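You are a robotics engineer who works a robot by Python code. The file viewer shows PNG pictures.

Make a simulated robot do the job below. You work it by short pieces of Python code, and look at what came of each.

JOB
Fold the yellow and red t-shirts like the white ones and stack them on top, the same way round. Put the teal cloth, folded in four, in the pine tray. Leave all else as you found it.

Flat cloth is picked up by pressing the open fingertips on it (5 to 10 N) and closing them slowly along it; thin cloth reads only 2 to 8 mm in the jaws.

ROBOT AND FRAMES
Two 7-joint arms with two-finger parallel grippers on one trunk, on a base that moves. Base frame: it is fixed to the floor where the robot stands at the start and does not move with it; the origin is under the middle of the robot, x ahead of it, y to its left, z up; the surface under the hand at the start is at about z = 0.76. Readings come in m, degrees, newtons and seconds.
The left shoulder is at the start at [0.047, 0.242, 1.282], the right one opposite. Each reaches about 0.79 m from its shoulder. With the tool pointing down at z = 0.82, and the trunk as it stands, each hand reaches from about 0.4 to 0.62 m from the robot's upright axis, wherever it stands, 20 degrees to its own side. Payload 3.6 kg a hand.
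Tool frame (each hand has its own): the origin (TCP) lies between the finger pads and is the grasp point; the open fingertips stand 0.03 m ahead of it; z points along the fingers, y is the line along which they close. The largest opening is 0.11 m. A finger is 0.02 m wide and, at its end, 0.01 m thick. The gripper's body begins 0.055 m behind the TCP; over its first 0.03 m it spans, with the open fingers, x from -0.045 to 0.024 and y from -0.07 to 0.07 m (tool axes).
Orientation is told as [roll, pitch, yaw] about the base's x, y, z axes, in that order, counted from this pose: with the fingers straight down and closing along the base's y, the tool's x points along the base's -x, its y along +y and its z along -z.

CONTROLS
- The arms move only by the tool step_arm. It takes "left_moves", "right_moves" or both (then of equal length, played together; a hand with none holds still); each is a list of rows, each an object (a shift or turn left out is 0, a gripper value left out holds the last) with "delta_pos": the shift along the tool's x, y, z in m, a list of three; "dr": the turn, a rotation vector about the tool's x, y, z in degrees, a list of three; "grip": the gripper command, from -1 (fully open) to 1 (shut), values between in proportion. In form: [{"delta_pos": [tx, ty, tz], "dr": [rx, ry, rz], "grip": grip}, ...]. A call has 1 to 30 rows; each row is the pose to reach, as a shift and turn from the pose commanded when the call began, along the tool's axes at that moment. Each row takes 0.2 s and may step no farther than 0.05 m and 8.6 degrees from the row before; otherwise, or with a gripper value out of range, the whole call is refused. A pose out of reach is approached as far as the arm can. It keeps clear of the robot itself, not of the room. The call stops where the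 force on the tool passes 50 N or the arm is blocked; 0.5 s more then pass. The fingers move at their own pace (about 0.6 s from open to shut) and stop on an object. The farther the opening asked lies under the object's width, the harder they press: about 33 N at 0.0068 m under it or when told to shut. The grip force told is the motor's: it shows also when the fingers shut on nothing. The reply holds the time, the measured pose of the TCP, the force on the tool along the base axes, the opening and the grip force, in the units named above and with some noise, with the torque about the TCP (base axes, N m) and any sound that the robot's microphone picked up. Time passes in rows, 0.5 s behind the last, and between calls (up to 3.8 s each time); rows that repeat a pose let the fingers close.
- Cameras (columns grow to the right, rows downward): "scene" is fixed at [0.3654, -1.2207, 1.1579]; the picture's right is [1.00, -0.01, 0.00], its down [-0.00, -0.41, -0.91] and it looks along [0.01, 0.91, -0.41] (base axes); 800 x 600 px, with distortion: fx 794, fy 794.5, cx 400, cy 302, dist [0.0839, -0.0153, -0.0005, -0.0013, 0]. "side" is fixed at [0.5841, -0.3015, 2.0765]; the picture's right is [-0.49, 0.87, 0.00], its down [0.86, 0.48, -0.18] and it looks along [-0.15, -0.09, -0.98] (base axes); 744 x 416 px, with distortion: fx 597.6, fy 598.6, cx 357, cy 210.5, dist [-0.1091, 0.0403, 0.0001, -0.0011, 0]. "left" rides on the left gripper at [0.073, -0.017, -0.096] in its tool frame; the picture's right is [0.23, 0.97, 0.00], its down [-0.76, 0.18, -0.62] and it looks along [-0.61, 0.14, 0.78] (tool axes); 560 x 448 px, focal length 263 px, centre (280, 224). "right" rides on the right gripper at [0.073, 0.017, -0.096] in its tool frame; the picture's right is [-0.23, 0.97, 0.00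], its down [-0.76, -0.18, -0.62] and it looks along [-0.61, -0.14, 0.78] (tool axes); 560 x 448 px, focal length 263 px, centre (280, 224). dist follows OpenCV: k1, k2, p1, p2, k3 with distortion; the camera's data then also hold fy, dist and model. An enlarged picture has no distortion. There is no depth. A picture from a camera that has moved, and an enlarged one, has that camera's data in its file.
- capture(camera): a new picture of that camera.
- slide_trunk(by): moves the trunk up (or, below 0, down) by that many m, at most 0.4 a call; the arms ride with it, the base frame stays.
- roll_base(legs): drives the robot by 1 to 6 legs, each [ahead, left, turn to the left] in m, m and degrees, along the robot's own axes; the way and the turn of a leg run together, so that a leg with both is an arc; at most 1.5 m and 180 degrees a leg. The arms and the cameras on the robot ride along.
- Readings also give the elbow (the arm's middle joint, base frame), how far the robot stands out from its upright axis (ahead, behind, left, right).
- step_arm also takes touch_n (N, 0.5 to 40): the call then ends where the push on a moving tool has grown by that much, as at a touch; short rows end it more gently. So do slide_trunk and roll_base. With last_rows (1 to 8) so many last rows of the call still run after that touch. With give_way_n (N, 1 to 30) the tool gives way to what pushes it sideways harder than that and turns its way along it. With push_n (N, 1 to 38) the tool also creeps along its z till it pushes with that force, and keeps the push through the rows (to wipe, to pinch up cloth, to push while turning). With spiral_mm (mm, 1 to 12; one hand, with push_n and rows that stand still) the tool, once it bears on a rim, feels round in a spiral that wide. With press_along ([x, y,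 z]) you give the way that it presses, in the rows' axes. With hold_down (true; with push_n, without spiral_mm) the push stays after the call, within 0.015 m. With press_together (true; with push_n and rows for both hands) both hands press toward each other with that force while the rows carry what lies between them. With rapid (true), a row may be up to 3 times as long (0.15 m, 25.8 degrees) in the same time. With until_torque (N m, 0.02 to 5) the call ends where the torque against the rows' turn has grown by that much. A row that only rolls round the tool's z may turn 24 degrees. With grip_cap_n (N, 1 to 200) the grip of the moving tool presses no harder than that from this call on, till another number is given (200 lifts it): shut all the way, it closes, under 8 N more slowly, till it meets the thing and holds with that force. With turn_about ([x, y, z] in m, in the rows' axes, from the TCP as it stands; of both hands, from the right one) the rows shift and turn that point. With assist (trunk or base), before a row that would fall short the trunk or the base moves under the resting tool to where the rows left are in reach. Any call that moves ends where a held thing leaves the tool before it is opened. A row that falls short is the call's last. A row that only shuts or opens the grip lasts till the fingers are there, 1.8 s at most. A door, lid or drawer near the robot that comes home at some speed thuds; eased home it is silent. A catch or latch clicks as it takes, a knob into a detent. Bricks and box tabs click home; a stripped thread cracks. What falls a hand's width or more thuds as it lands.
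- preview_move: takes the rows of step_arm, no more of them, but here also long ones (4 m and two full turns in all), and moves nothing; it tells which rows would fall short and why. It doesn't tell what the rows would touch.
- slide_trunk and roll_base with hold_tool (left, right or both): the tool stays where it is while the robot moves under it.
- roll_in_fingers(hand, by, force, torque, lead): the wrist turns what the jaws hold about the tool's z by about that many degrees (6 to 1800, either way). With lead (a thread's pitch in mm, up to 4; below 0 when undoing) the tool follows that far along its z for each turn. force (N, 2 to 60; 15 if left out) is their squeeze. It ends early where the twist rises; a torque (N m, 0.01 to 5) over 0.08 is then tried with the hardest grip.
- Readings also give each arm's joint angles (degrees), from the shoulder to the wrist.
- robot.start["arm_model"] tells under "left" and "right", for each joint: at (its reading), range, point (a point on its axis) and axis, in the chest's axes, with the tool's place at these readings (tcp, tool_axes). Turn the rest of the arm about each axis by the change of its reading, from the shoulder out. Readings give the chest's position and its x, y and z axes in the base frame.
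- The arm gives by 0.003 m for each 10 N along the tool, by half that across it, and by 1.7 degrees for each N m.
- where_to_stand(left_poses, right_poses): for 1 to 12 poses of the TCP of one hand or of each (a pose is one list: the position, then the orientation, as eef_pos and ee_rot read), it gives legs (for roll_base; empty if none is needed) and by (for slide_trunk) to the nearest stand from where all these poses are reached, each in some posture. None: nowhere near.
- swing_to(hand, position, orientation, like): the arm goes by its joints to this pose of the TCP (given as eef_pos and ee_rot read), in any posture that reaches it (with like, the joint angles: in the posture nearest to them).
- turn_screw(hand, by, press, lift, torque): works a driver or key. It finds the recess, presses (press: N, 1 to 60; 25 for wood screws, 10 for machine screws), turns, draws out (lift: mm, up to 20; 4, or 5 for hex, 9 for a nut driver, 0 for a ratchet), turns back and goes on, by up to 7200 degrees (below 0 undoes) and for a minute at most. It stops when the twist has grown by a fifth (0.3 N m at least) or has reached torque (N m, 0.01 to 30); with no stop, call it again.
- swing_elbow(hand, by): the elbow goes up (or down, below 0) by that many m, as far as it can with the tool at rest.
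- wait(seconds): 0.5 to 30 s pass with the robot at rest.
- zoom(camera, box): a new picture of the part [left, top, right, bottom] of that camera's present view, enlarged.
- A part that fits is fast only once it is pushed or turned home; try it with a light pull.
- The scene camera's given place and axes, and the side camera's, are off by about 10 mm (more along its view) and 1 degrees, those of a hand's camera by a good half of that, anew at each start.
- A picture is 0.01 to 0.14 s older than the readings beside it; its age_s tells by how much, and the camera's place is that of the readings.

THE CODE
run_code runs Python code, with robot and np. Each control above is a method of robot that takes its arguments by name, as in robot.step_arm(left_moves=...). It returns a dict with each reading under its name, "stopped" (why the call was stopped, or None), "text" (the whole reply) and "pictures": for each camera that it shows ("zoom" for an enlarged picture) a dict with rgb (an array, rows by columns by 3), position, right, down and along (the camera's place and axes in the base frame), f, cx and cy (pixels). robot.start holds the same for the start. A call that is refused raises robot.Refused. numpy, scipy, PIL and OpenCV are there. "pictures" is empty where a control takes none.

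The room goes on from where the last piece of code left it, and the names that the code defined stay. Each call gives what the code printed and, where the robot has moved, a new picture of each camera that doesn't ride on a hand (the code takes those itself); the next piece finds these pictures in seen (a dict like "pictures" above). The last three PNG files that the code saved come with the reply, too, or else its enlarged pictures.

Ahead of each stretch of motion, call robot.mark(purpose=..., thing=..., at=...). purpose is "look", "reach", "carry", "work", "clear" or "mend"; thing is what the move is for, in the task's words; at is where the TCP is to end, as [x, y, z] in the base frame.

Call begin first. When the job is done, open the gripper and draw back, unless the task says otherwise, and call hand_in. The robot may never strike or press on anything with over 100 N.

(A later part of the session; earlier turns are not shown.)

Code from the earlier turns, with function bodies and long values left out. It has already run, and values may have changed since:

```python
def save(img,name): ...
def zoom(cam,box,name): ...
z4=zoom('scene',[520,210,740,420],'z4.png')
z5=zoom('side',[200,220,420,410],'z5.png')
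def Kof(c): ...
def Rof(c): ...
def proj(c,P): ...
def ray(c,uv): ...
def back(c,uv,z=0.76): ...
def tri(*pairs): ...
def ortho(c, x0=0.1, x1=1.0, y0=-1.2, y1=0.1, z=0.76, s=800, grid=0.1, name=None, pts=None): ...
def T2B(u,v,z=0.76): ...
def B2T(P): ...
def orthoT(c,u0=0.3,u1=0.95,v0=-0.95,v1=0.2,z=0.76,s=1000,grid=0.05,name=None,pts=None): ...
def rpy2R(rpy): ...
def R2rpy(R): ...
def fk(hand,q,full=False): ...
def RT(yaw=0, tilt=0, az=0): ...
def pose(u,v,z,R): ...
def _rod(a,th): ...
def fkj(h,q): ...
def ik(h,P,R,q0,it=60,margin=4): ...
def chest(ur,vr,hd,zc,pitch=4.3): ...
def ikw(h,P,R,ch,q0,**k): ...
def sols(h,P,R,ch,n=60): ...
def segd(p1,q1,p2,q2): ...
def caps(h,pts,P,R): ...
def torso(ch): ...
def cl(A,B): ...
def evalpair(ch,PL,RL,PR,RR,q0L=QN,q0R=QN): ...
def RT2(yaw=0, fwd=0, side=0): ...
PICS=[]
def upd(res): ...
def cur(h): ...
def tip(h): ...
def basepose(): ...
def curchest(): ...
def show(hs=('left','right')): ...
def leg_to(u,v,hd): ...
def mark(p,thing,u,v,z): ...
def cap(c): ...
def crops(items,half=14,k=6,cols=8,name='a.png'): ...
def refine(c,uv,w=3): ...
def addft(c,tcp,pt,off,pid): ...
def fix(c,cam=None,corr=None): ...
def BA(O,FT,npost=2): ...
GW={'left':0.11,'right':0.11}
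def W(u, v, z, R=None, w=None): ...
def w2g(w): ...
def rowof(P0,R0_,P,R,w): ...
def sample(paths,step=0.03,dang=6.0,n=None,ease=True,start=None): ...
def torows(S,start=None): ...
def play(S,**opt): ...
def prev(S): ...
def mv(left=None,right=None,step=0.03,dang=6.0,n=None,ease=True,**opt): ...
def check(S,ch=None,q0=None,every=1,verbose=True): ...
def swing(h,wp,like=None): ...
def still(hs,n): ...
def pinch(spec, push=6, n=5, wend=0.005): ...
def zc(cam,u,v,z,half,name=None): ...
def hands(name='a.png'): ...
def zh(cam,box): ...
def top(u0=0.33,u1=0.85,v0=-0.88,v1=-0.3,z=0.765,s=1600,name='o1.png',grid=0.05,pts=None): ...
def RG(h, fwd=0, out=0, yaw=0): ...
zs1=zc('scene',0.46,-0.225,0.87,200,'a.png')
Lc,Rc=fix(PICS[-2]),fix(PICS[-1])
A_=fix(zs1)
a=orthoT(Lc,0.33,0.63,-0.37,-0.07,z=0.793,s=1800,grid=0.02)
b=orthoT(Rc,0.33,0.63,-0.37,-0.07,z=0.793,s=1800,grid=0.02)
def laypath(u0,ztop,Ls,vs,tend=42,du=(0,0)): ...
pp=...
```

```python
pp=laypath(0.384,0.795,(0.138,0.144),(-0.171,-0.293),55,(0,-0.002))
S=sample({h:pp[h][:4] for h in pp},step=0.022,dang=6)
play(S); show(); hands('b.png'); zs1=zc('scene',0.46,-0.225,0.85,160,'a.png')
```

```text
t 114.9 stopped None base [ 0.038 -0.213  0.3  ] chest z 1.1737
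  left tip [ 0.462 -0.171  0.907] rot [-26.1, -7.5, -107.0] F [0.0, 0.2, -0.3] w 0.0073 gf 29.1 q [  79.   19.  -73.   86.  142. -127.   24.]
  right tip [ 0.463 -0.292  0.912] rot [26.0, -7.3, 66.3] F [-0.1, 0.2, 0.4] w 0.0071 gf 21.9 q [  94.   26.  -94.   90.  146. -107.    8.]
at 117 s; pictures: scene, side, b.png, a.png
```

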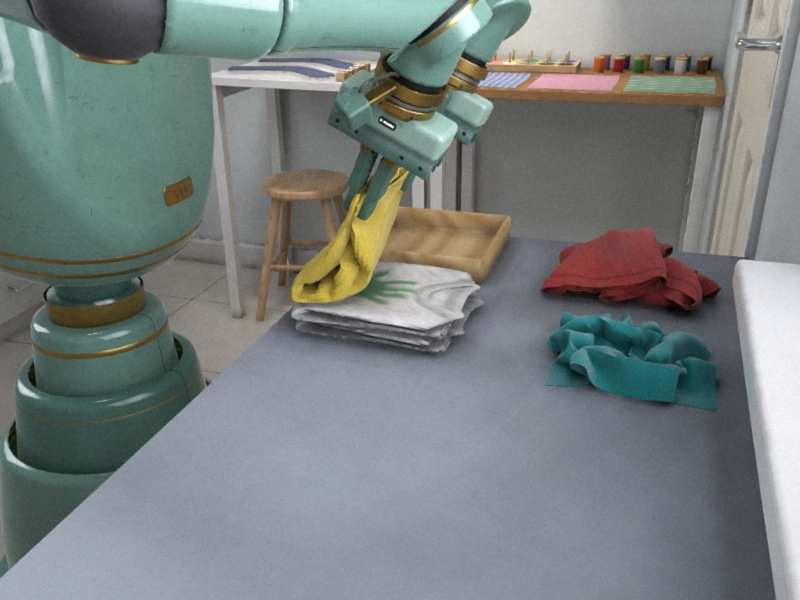

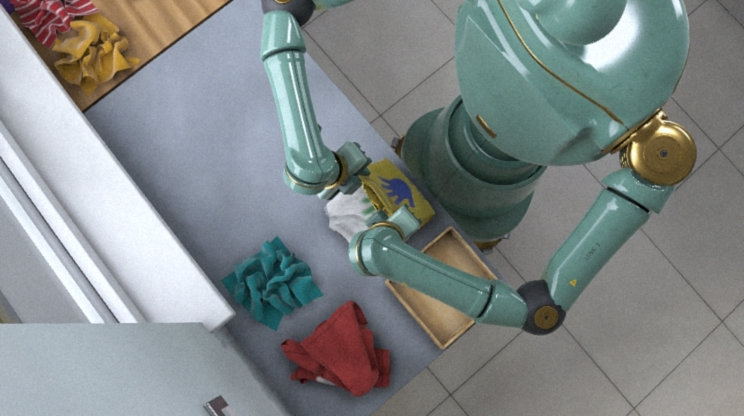

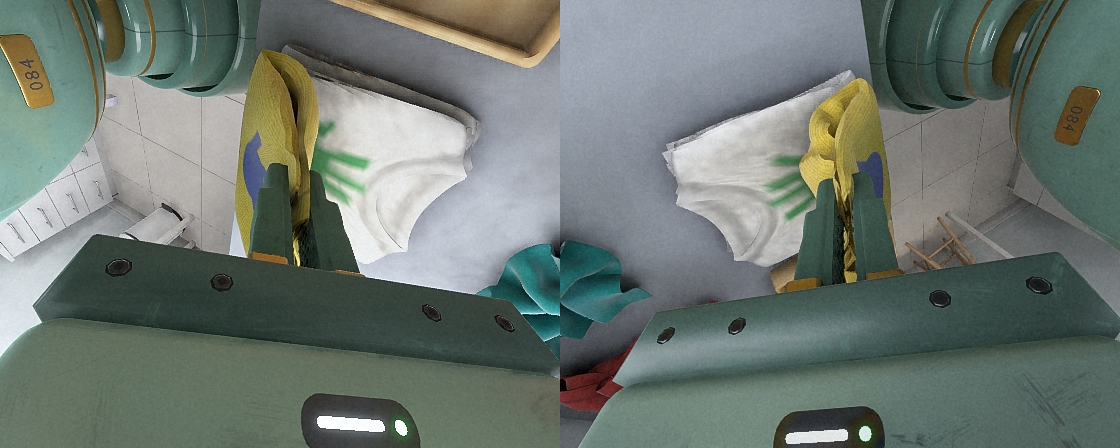

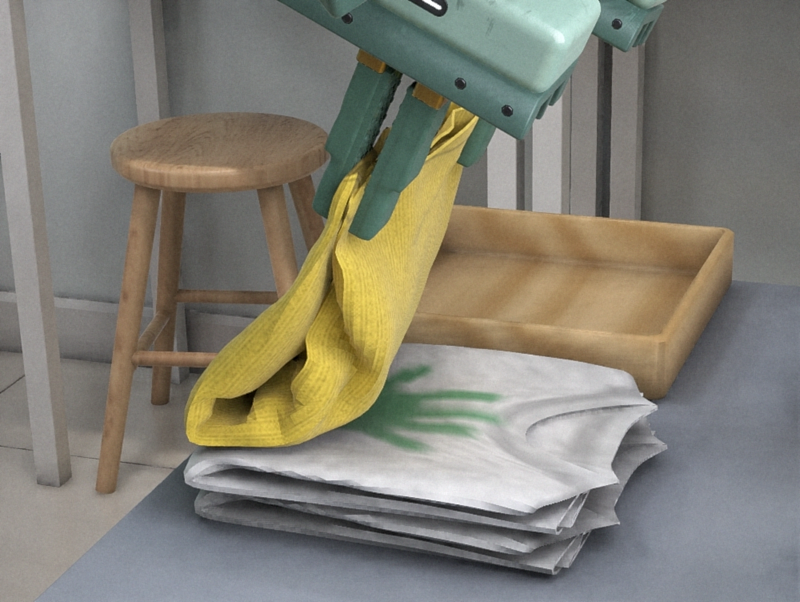

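```python
upd(robot.roll_base(legs=[[0.085,0,0]],hold_tool='both')); show()
S=sample({h:pp[h][4:] for h in pp},step=0.018,dang=5)
ck=check(S,every=2,verbose=False); t=prev(S); print(ck,t)
if t.startswith('every row'):
    play(S,touch_n=6); show(); hands('b.png'); zs1=zc('scene',0.49,-0.225,0.83,160,'a.png'); top(0.33,0.63,-0.37,-0.07,z=0.81,s=2500,grid=0.02);
```

```text
t 119.2 stopped None base [ 0.123 -0.215  0.6  ] chest z 1.1741
  left tip [ 0.462 -0.171  0.907] rot [-26.0, -7.5, -106.9] F [-0.3, -0.5, -0.1] w 0.0073 gf 29.0 q [  75.   24.  -74.  108.  138. -120.   35.]
  right tip [ 0.464 -0.292  0.912] rot [26.1, -7.1, 66.3] F [0.1, 0.6, 0.2] w 0.0071 gf 22.6 q [ 93.  33. -94. 111. 140. -99.  18.]
{'e': 0.011, 'arm': 0.058, 'tor': 0.118, 'sill': 0.103} right hand would fall short: row 8, 9 (row 8: joint 5 at its end (1 is at the shoulder); short by 0.007 m and 2.0 degrees; another posture of the arm reaches the last pose; with assist the robot looks for a place from which the rows are in reach)
at 119 s; pictures: scene, side
```

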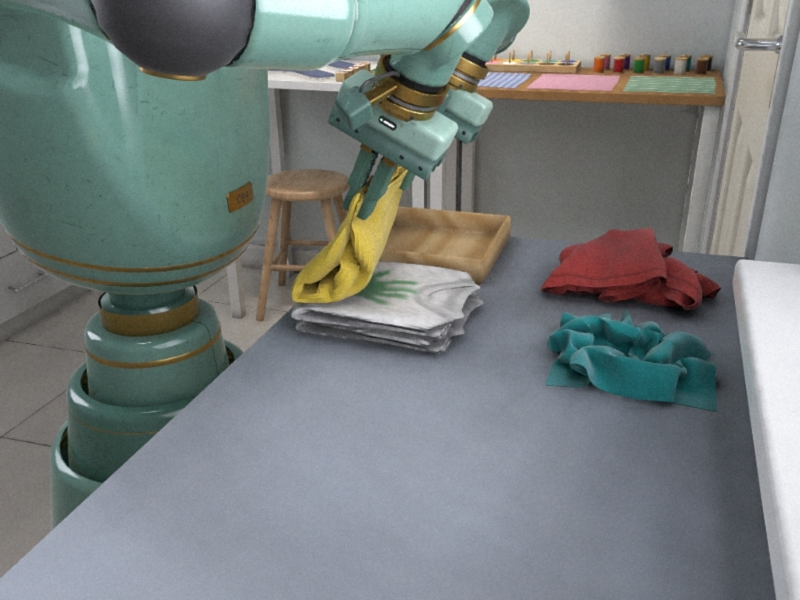

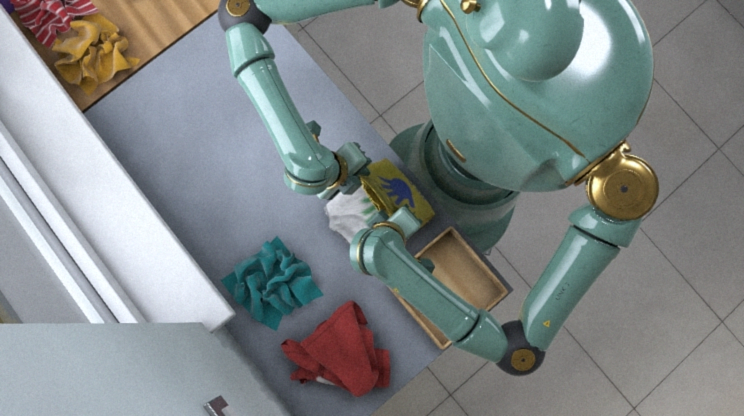

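```python
for te in (50,47,44,40):
    pp=laypath(0.384,0.795,(0.138,0.144),(-0.171,-0.293),te,(0,-0.002))
    tail={h:pp[h][4:]+[W(0.575,v,0.825,RG(h,-te+5,8))] for h,v in (('left',-0.171),('right',-0.293))}
    t=prev(sample(tail,step=0.018,dang=5)); print(te,t)
    if t.startswith('every row'): break
S=sample({h:pp[h][4:] for h in pp},step=0.018,dang=5)
play(S); show(); hands('b.png'); zs1=zc('scene',0.49,-0.225,0.83,160,'a.png'); top(0.33,0.63,-0.37,-0.07,z=0.81,s=2500,grid=0.02);
```

```text
50 every row is in reach
t 121.7 stopped None base [ 0.123 -0.215  0.6  ] chest z 1.1741
  left tip [ 0.52  -0.171  0.813] rot [-50.4, -5.1, -104.0] F [0.7, -1.6, 3.0] w 0.0073 gf 29.5 q [  70.    8.  -80.   54.  156. -135.   12.]
  right tip [ 0.526 -0.292  0.814] rot [50.6, -5.4, 63.7] F [0.8, 0.0, 4.7] w 0.0072 gf 22.8 q [  80.   13. -100.   57.  165. -123.   -2.]
at 122 s; pictures: scene, side, b.png, a.png, o1.png
```

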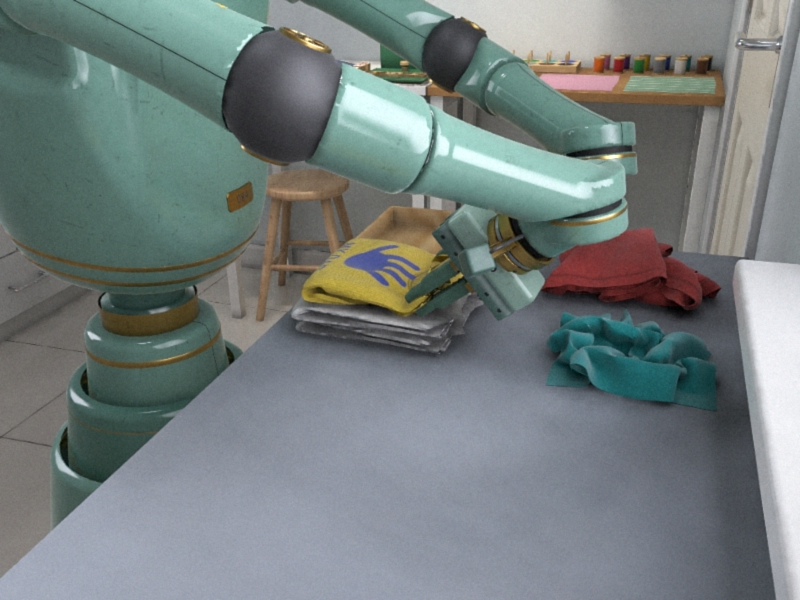

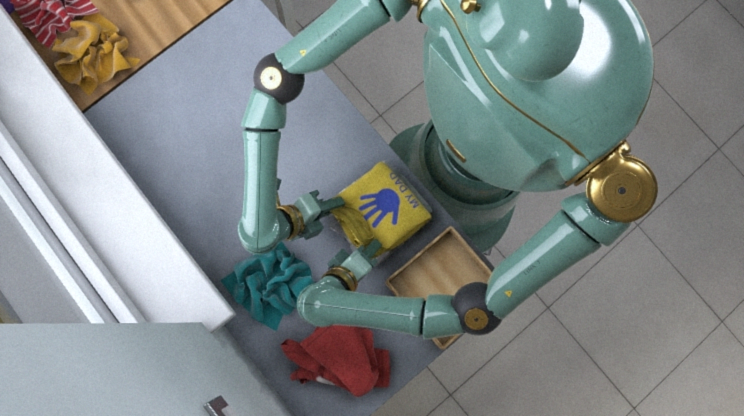

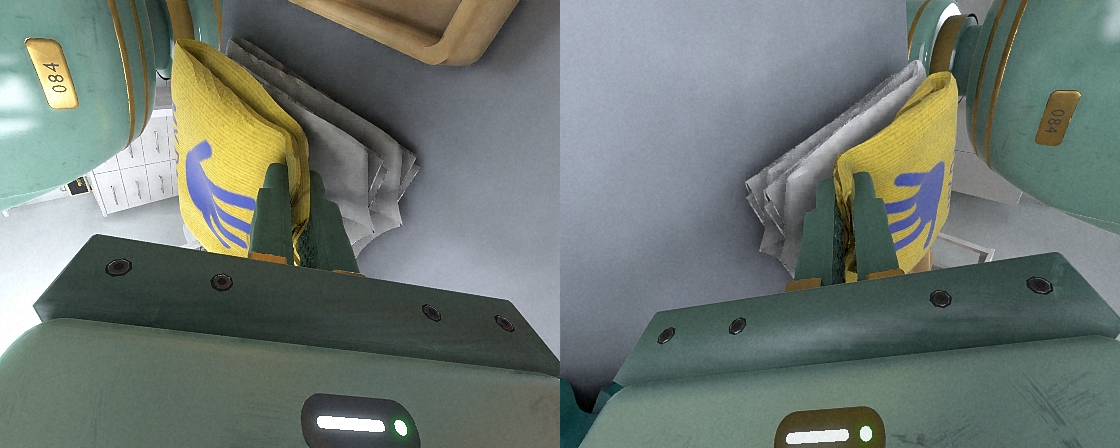

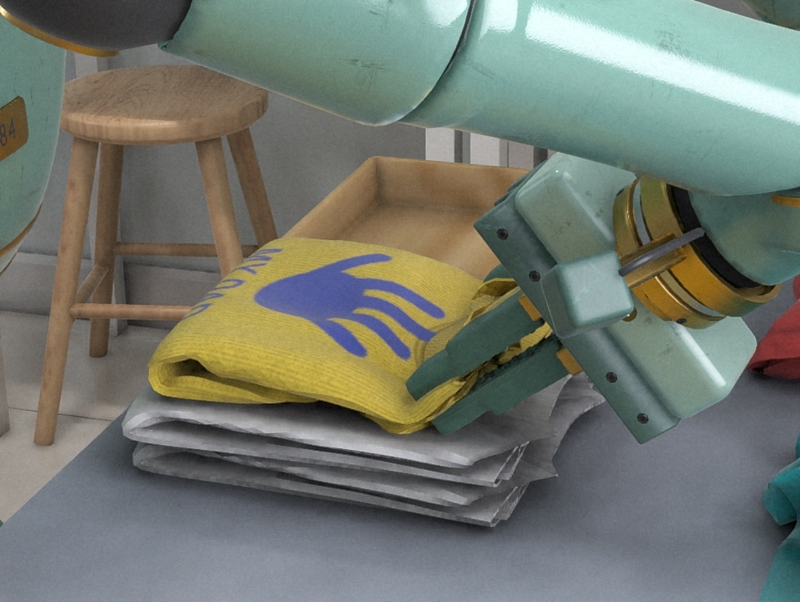

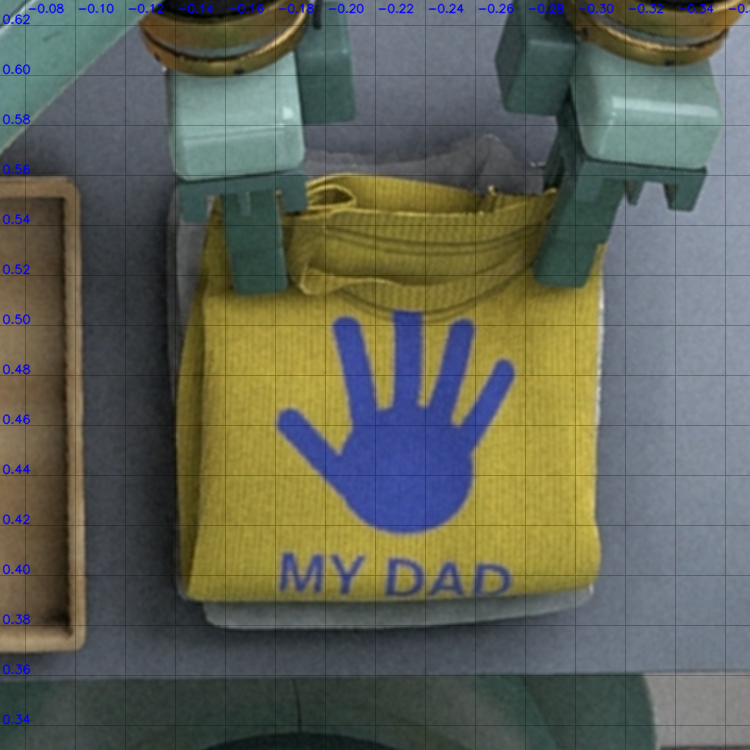

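```python
def relpath(h,u,v,z,te):
    return [W(u-0.006,v,z+0.010,RG(h,-te,8),0.028),W(u+0.025,v,z+0.012,RG(h,-te+2,8)),W(u+0.062,v,z+0.016,RG(h,-te+7,8)),W(u+0.085,v+(0.01 if h=='left' else -0.01),z+0.06,RG(h,-25,8)),W(u+0.09,v+(0.05 if h=='left' else -0.06),z+0.12,RG(h,0,5),0.05)]
pth={'left':relpath('left',0.52,-0.171,0.813,50),'right':relpath('right',0.526,-0.292,0.814,50)}
S1={h:[pth[h][0],pth[h][0]] for h in pth}
GWs=dict(GW); GW.update(left=0.028,right=0.028)
S2=sample({h:pth[h][1:] for h in pth},step=0.02,dang=6,start={h:pth[h][0] for h in pth}); GW.update(GWs)
S={h:S1[h]+S2[h] for h in pth}
ck=check(S,every=2,verbose=False); t=prev(S); print(len(S['left']),ck,t)
if t.startswith('every row'):
    mark('clear','yellow t-shirt',0.61,-0.23,0.96)
    play(S); show(); hands('b.png'); zs1=zc('scene',0.49,-0.225,0.81,130,'a.png'); top(0.33,0.63,-0.37,-0.07,z=0.81,s=2500,grid=0.02);
```

```text
16 {'e': 0.0, 'arm': 0.057, 'tor': 0.156, 'sill': 0.103} every row is in reach
t 125.2 stopped None base [ 0.123 -0.215  0.6  ] chest z 1.1739
  left tip [ 0.61  -0.121  0.933] rot [-0.1, -5.0, -110.3] F [0.0, 0.0, -0.2] w 0.0504 gf 0.0 q [  82.   28.  -71.  100.  120. -121.   20.]
  right tip [ 0.615 -0.352  0.934] rot [-0.6, -4.7, 69.5] F [0.0, 0.0, 0.1] w 0.0505 gf 0.1 q [  91.   37.  -82.  102.  120. -109.   10.]
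at 125 s; pictures: scene, side, b.png, a.png, o1.png
```

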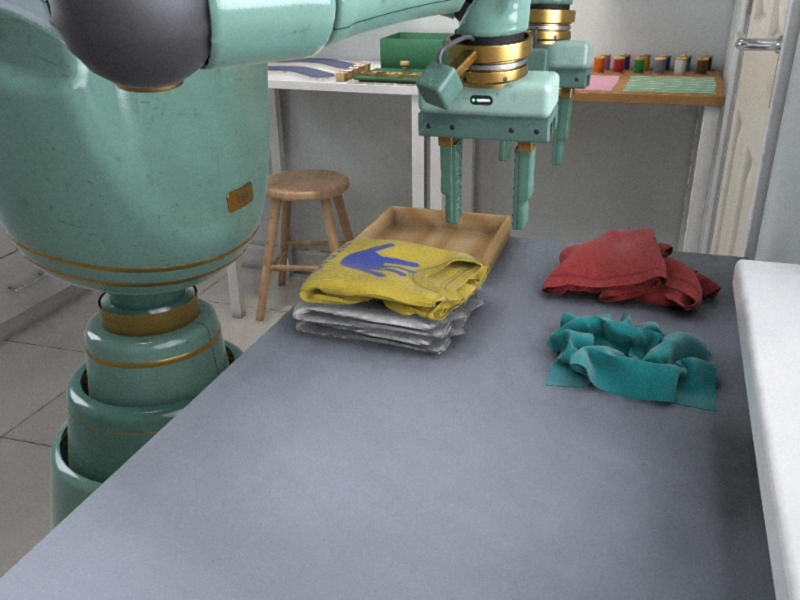

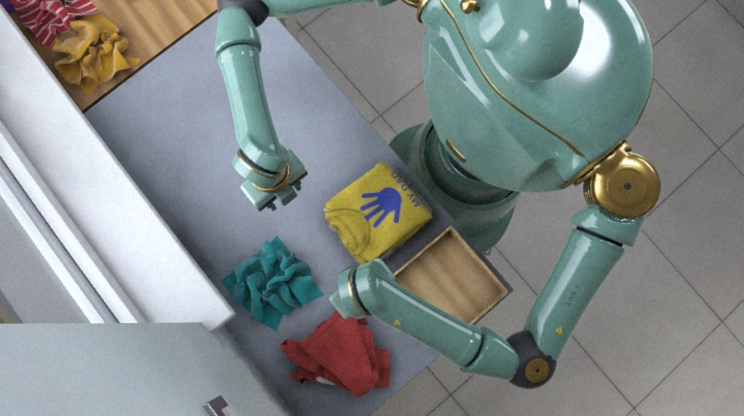

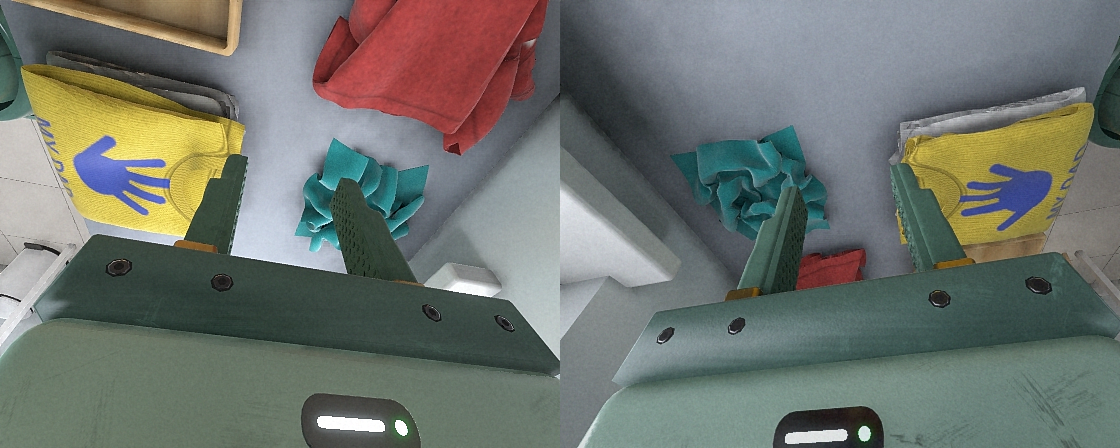

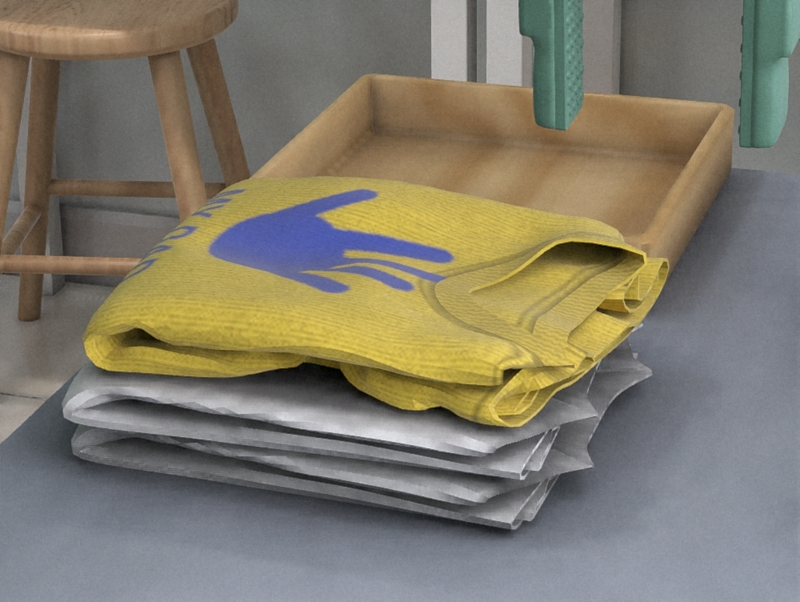

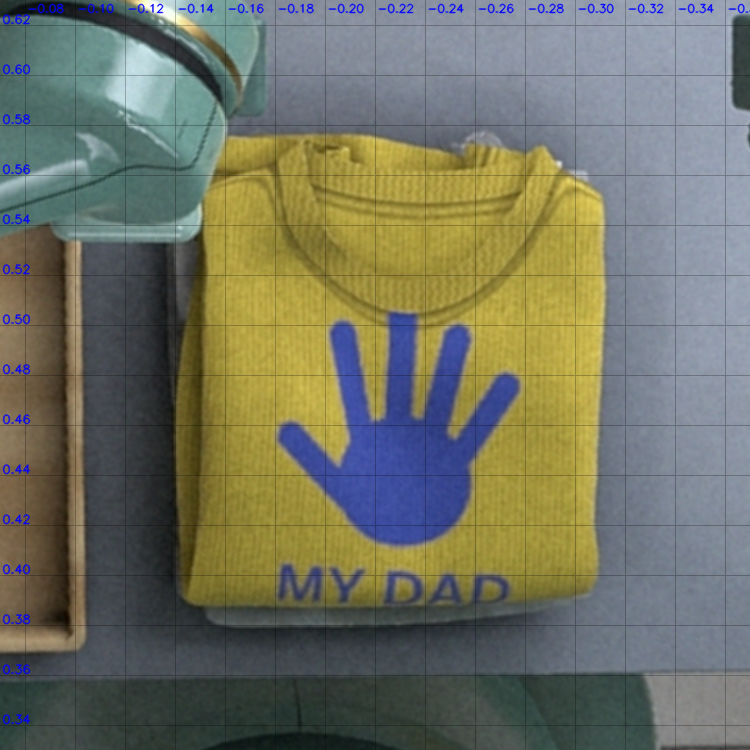

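```python
zl=zh('left',[300,0,550,200]); save(zl['rgb'],'a.png')
zs1=zc('scene',0.73,-0.04,0.79,100,'b.png')
top(0.6,0.88,-0.18,0.12,z=0.785,s=3000,grid=0.02,name='o1.png');
```

```text
at 125 s; pictures: a.png, b.png, o1.png
```

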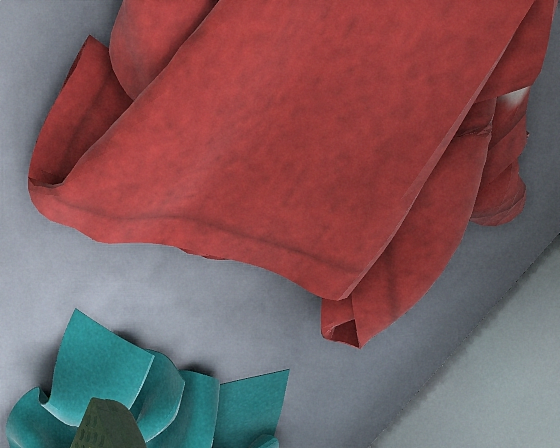

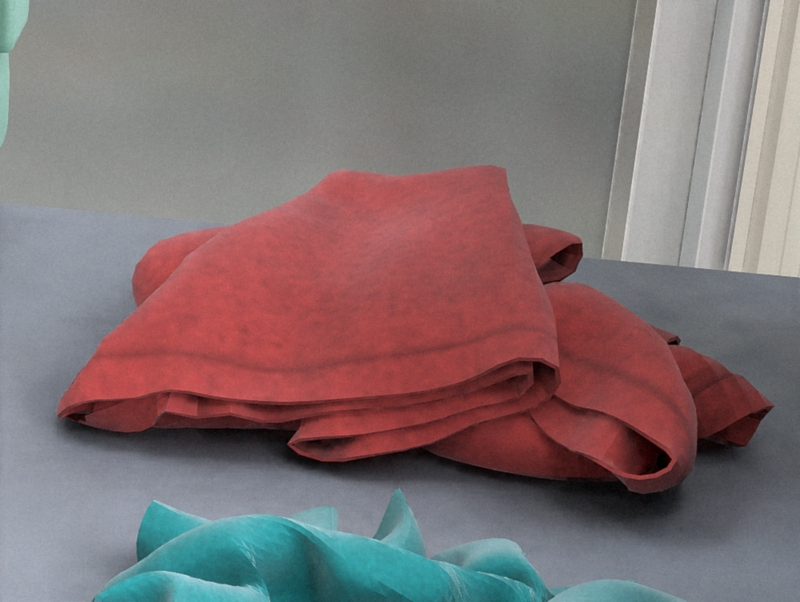

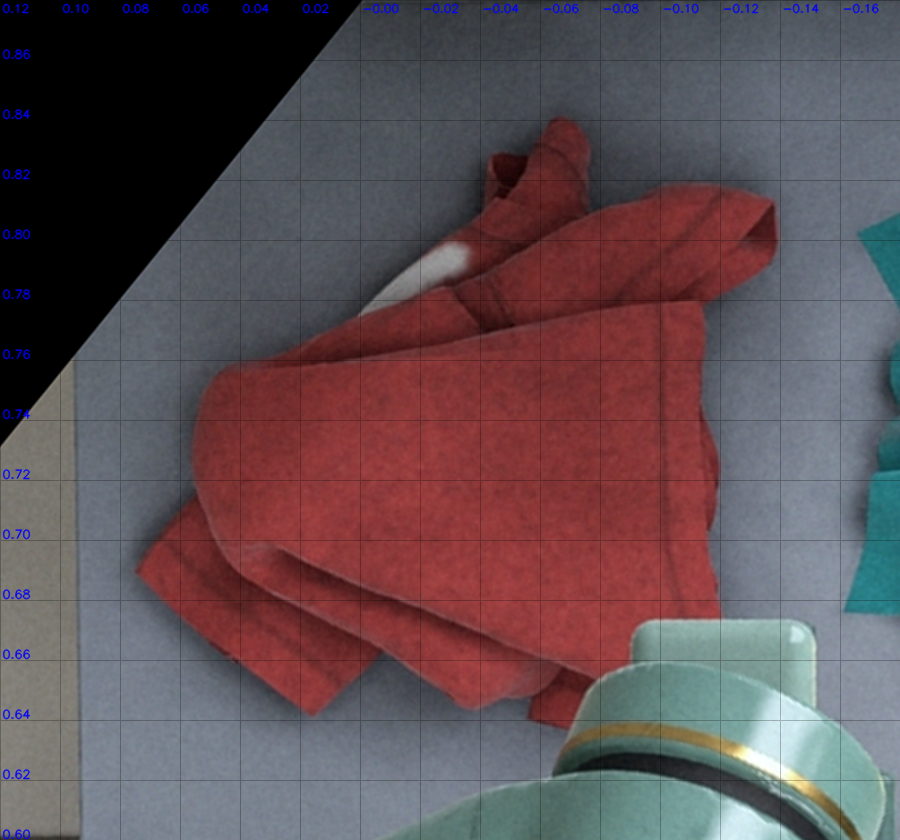

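```python
z5['cam']='side'; z4['cam']='scene'
zl2=zh('left',[305,5,385,105]); save(zl2['rgb'],'a.png'); print(zl2['rgb'].shape)
a=orthoT(fix(z5),0.6,0.76,-0.16,0.04,z=0.77,s=4000,grid=0.02); b=orthoT(fix(zl),0.6,0.76,-0.16,0.04,z=0.77,s=4000,grid=0.02)
save(np.hstack([a,b]),'b.png')
A_,B_,C_=fix(z5),fix(zl),fix(zs1)
for n,obs in [('corner2',[(A_,(498,224)),(B_,(90,36))]),('near fold',[(A_,(463,175)),(B_,(32,200)),(C_,(58,414))]),('far fold',[(A_,(354,268)),(B_,(340,299)),(C_,(545,362))]),('cuffA',[(A_,(312,270)),(B_,(360,348)),(C_,(660,470))])]:
    P,e=tri(*obs); print(n,B2T(P),e)
for z in (0.765,0.775,0.785): print('corner1',z,B2T(back(C_,(292,445),z)))
```

```text
(448, 560, 3)
corner2 [ 0.641 -0.055  0.753] [array([-0.1, -0.2]), array([ 0.3, -0.5])]
near fold [ 0.636 -0.115  0.769] [array([ 1.6, -1.5]), array([1.6, 0.7]), array([4.5, 0.7])]
far fold [ 0.775 -0.112  0.803] [array([ 0.5, -1.6]), array([ 4.7, -0.9]), array([0.2, 1.8])]
cuffA [ 0.81  -0.137  0.785] [array([-0.2, -0.9]), array([-1.5, -1.9]), array([ 4.9, -2.6])]
corner1 0.765 [ 0.705 -0.107  0.765]
corner1 0.775 [ 0.706 -0.13   0.775]
corner1 0.785 [ 0.708 -0.153  0.785]
at 125 s; pictures: a.png, b.png
```

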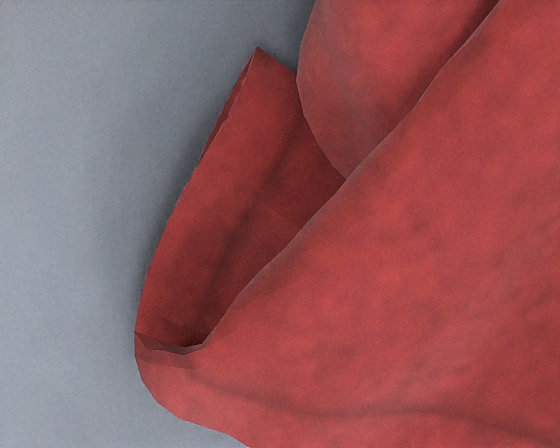

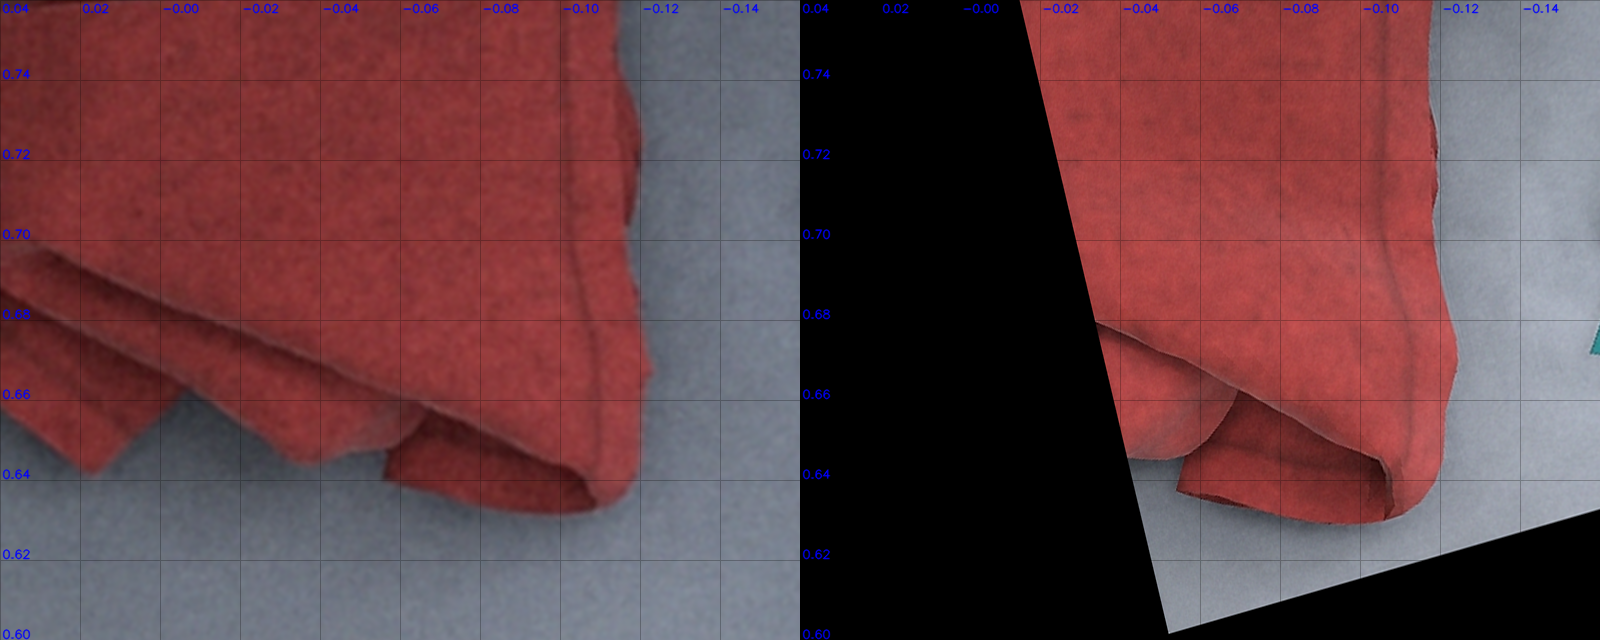

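```python
Lp=[W(0.622,-0.095,0.88,RT(-50),0.034),W(0.634,-0.080,0.815,RT(-12)),W(0.638,-0.079,0.771,RT(-11))]
S=sample({'left':Lp},step=0.025,dang=7.5)
ck=check(S,every=2,verbose=False); t=prev(S); print(len(S['left']),ck,t)
if t.startswith('every row'):
    mark('reach','red t-shirt',0.638,-0.079,0.795)
    play(S); show(['left'])
    zl=zh('left',[200,100,400,260]); save(zl['rgb'],'a.png'); zc('scene',0.68,-0.06,0.79,80,'b.png')
```

```text
16 {'e': 0.0, 'arm': 0.154, 'tor': 0.197, 'sill': 0.205} every row is in reach
t 128.8 stopped None base [ 0.123 -0.215  0.6  ] chest z 1.1733
  left tip [ 0.638 -0.079  0.77 ] rot [0.2, -0.1, -31.3] F [-0.1, -0.1, 0.5] w 0.0324 gf 0.1 q [ 72.  27. -82.  84.  97. -99.  76.]
at 129 s; pictures: scene, side, a.png, b.png
```

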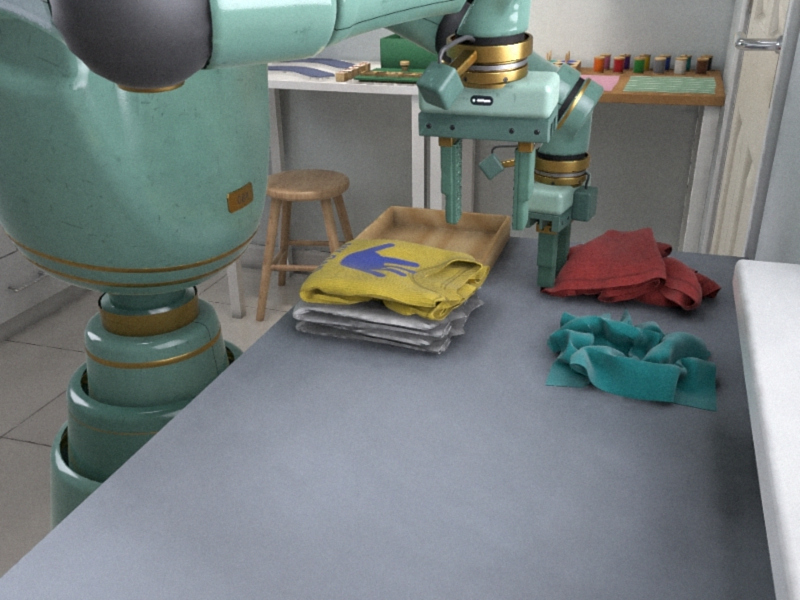

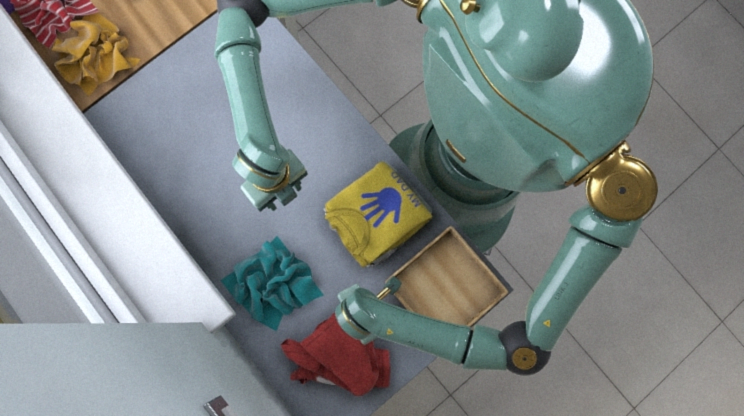

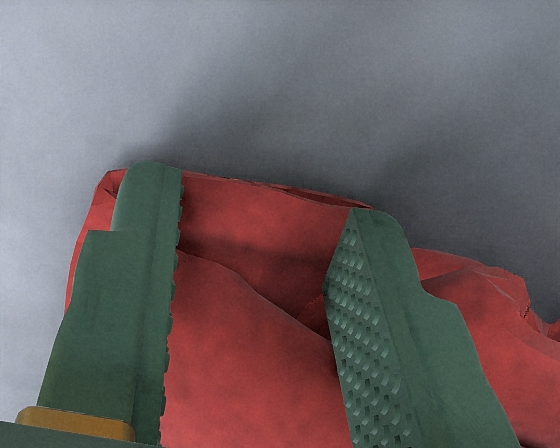

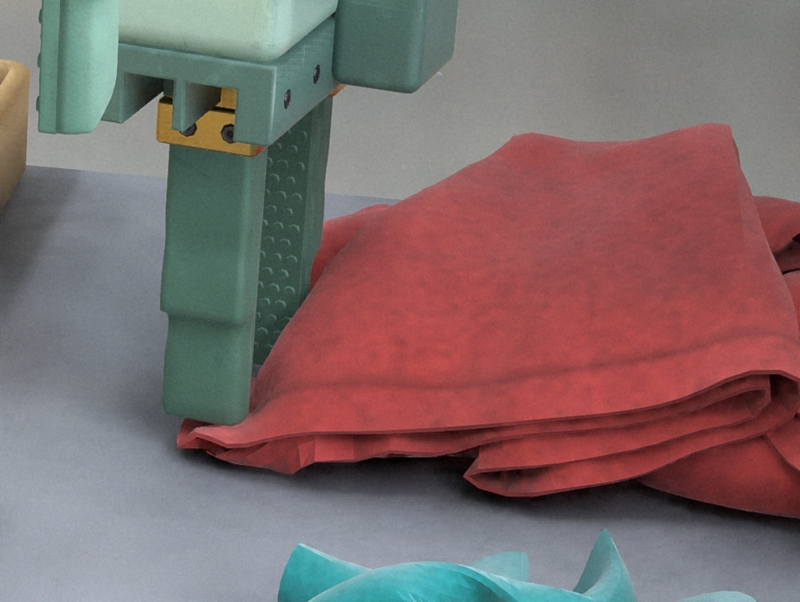

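```python
play({'left':[W(0.636,-0.0765,0.774,RT(-16),0.026),W(0.6355,-0.0755,0.772,RT(-20),0.026),W(0.6355,-0.0755,0.768,RT(-20),0.026)]})
upd(robot.step_arm(**still(['left'],4),push_n=7)); show(['left'])
z1_=zh('left',[220,120,380,248])
pinch({'left':None},push=7,n=4); show(['left'])
z2_=zh('left',[220,120,380,248]); save(np.hstack([z1_['rgb'],z2_['rgb']]),'a.png'); zc('scene',0.68,-0.06,0.79,80,'b.png');
```

```text
t 130.7 stopped None base [ 0.123 -0.215  0.7  ] chest z 1.1734
  left tip [ 0.636 -0.076  0.765] rot [-0.1, -0.5, -40.4] F [0.7, 1.0, 6.1] w 0.0263 gf 0.2 q [ 71.  27. -82.  84.  95. -98.  66.]
t 137.5 stopped None base [ 0.123 -0.215  0.6  ] chest z 1.1733
  left tip [ 0.636 -0.076  0.765] rot [0.1, -0.3, -40.4] F [0.7, 0.2, 6.5] w 0.0027 gf 7.1 q [ 71.  27. -82.  84.  96. -98.  66.]
at 138 s; pictures: scene, side, a.png, b.png
```

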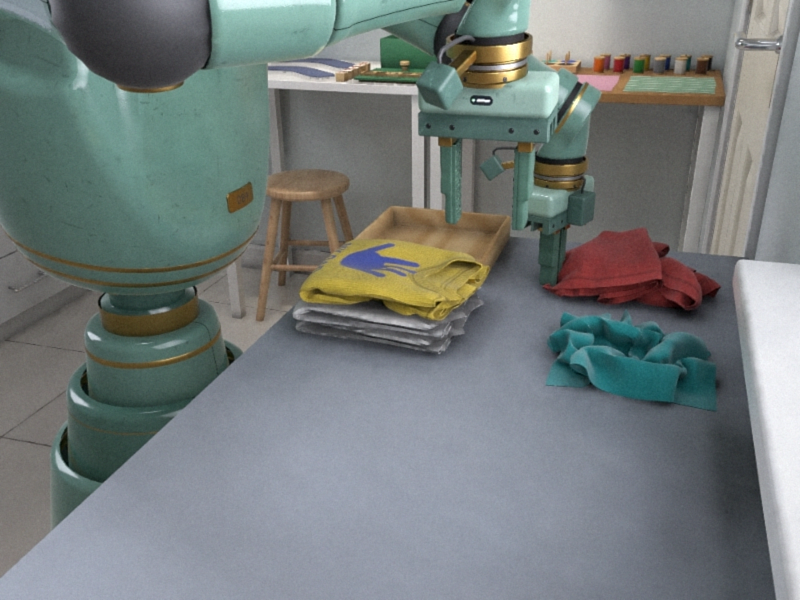

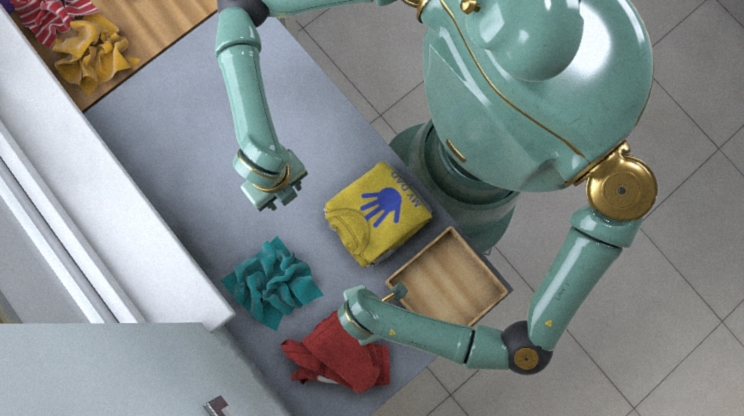

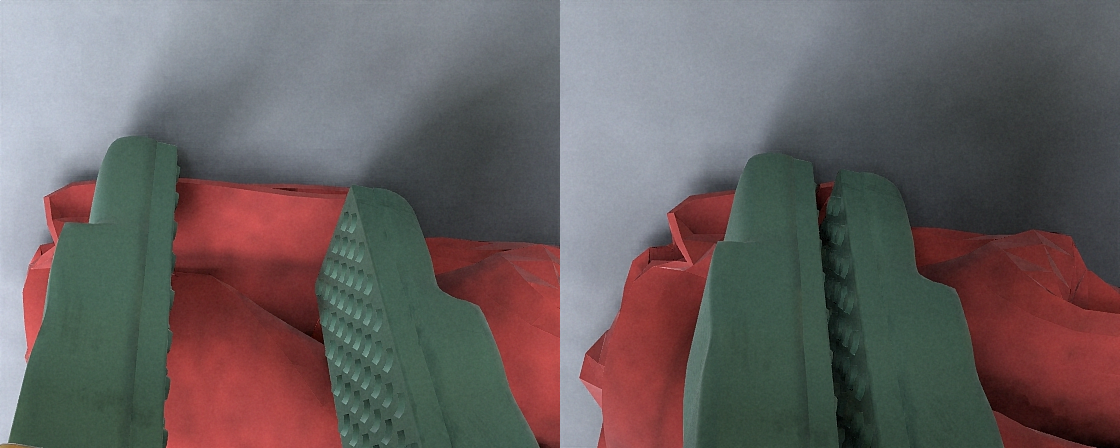

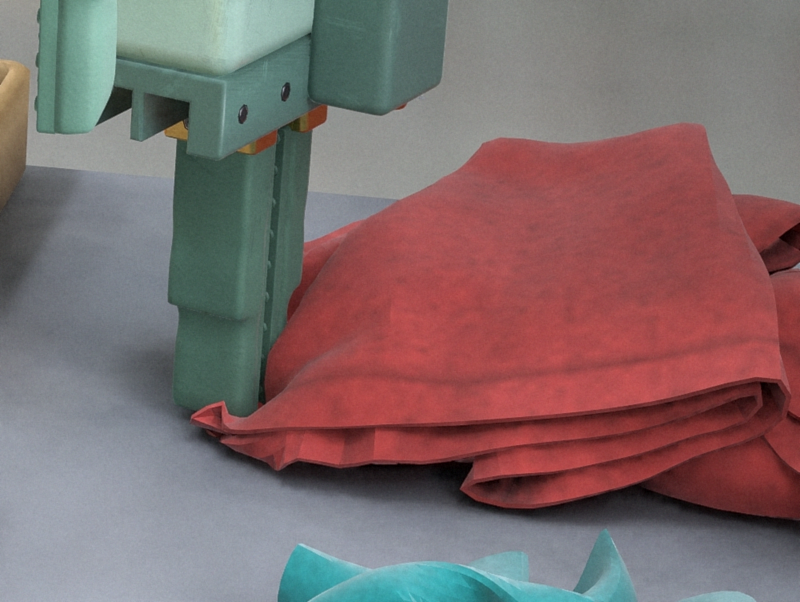

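```python
mark('carry','red t-shirt',0.60,-0.08,1.36)
mv(left=[W(0.633,-0.078,0.82,RT(-20)),W(0.64,-0.08,0.92,RT2(-20,8))],step=0.02); show(['left'])
z2_=zh('left',[200,80,400,240]); save(z2_['rgb'],'a.png'); zc('scene',0.68,-0.06,0.86,130,'b.png');
```

```text
t 140.3 stopped None base [ 0.123 -0.215  0.6  ] chest z 1.1733
  left tip [ 0.64  -0.08   0.918] rot [2.7, -7.3, -40.6] F [-0.1, -0.2, -0.1] w 0.0026 gf 6.9 q [  88.   33.  -81.  101.  110. -111.   83.]
at 141 s; pictures: scene, side, a.png, b.png
```

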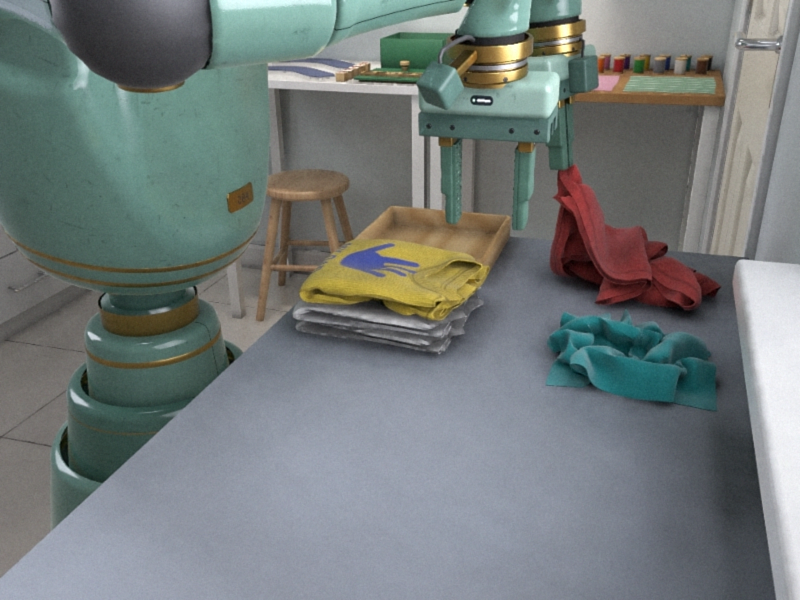

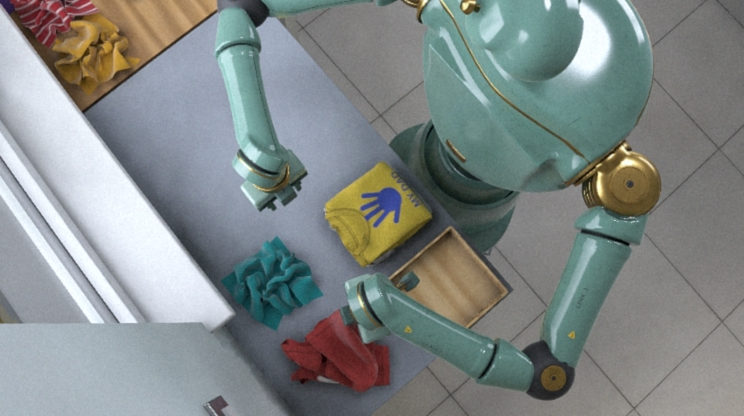

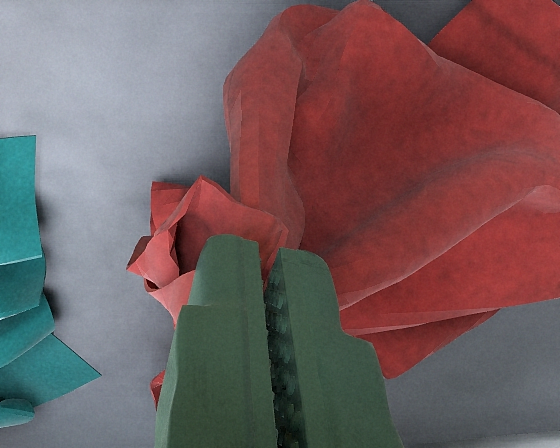

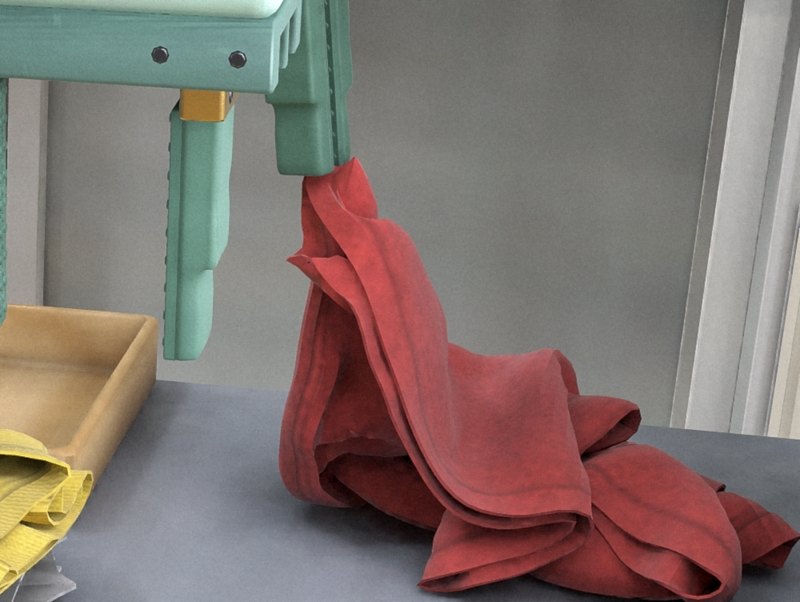

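```python
Lp=[W(0.65,-0.02,0.945,RT2(-30,8,-8)),W(0.66,0.025,0.955,RT2(-40,8,-15))]
Rp=[W(0.64,-0.27,0.92,RG('right',3,6),0.04),W(0.68,-0.18,0.89,RG('right',3,8))]
S=sample({'left':Lp,'right':Rp},step=0.025,dang=7.5)
ck=check(S,every=2,verbose=False); t=prev(S); print(len(S['left']),ck,t)
if t.startswith('every row'):
    mark('reach','red t-shirt',0.71,-0.10,0.795)
    play(S); show(); hands('a.png'); zs1=zc('scene',0.70,-0.05,0.85,130,'b.png'); top(0.58,0.88,-0.2,0.12,z=0.77,s=2500,grid=0.02,name='o1.png');
```

```text
11 {'e': 0.0, 'arm': 0.136, 'tor': 0.167, 'sill': 0.156} every row is in reach
t 143.6 stopped None base [ 0.123 -0.215  0.6  ] chest z 1.1733
  left tip [0.661 0.026 0.955] rot [-7.0, -15.9, -58.1] F [0.2, 0.0, 0.0] w 0.0026 gf 6.7 q [  80.   52.  -65.   99.  117. -102.   37.]
  right tip [ 0.68 -0.18  0.89] rot [-2.8, -8.0, 70.1] F [0.0, -0.2, 0.3] w 0.0405 gf 0.1 q [  86.    5.  -81.   67.  108. -101.    2.]
at 144 s; pictures: scene, side, a.png, b.png, o1.png
```

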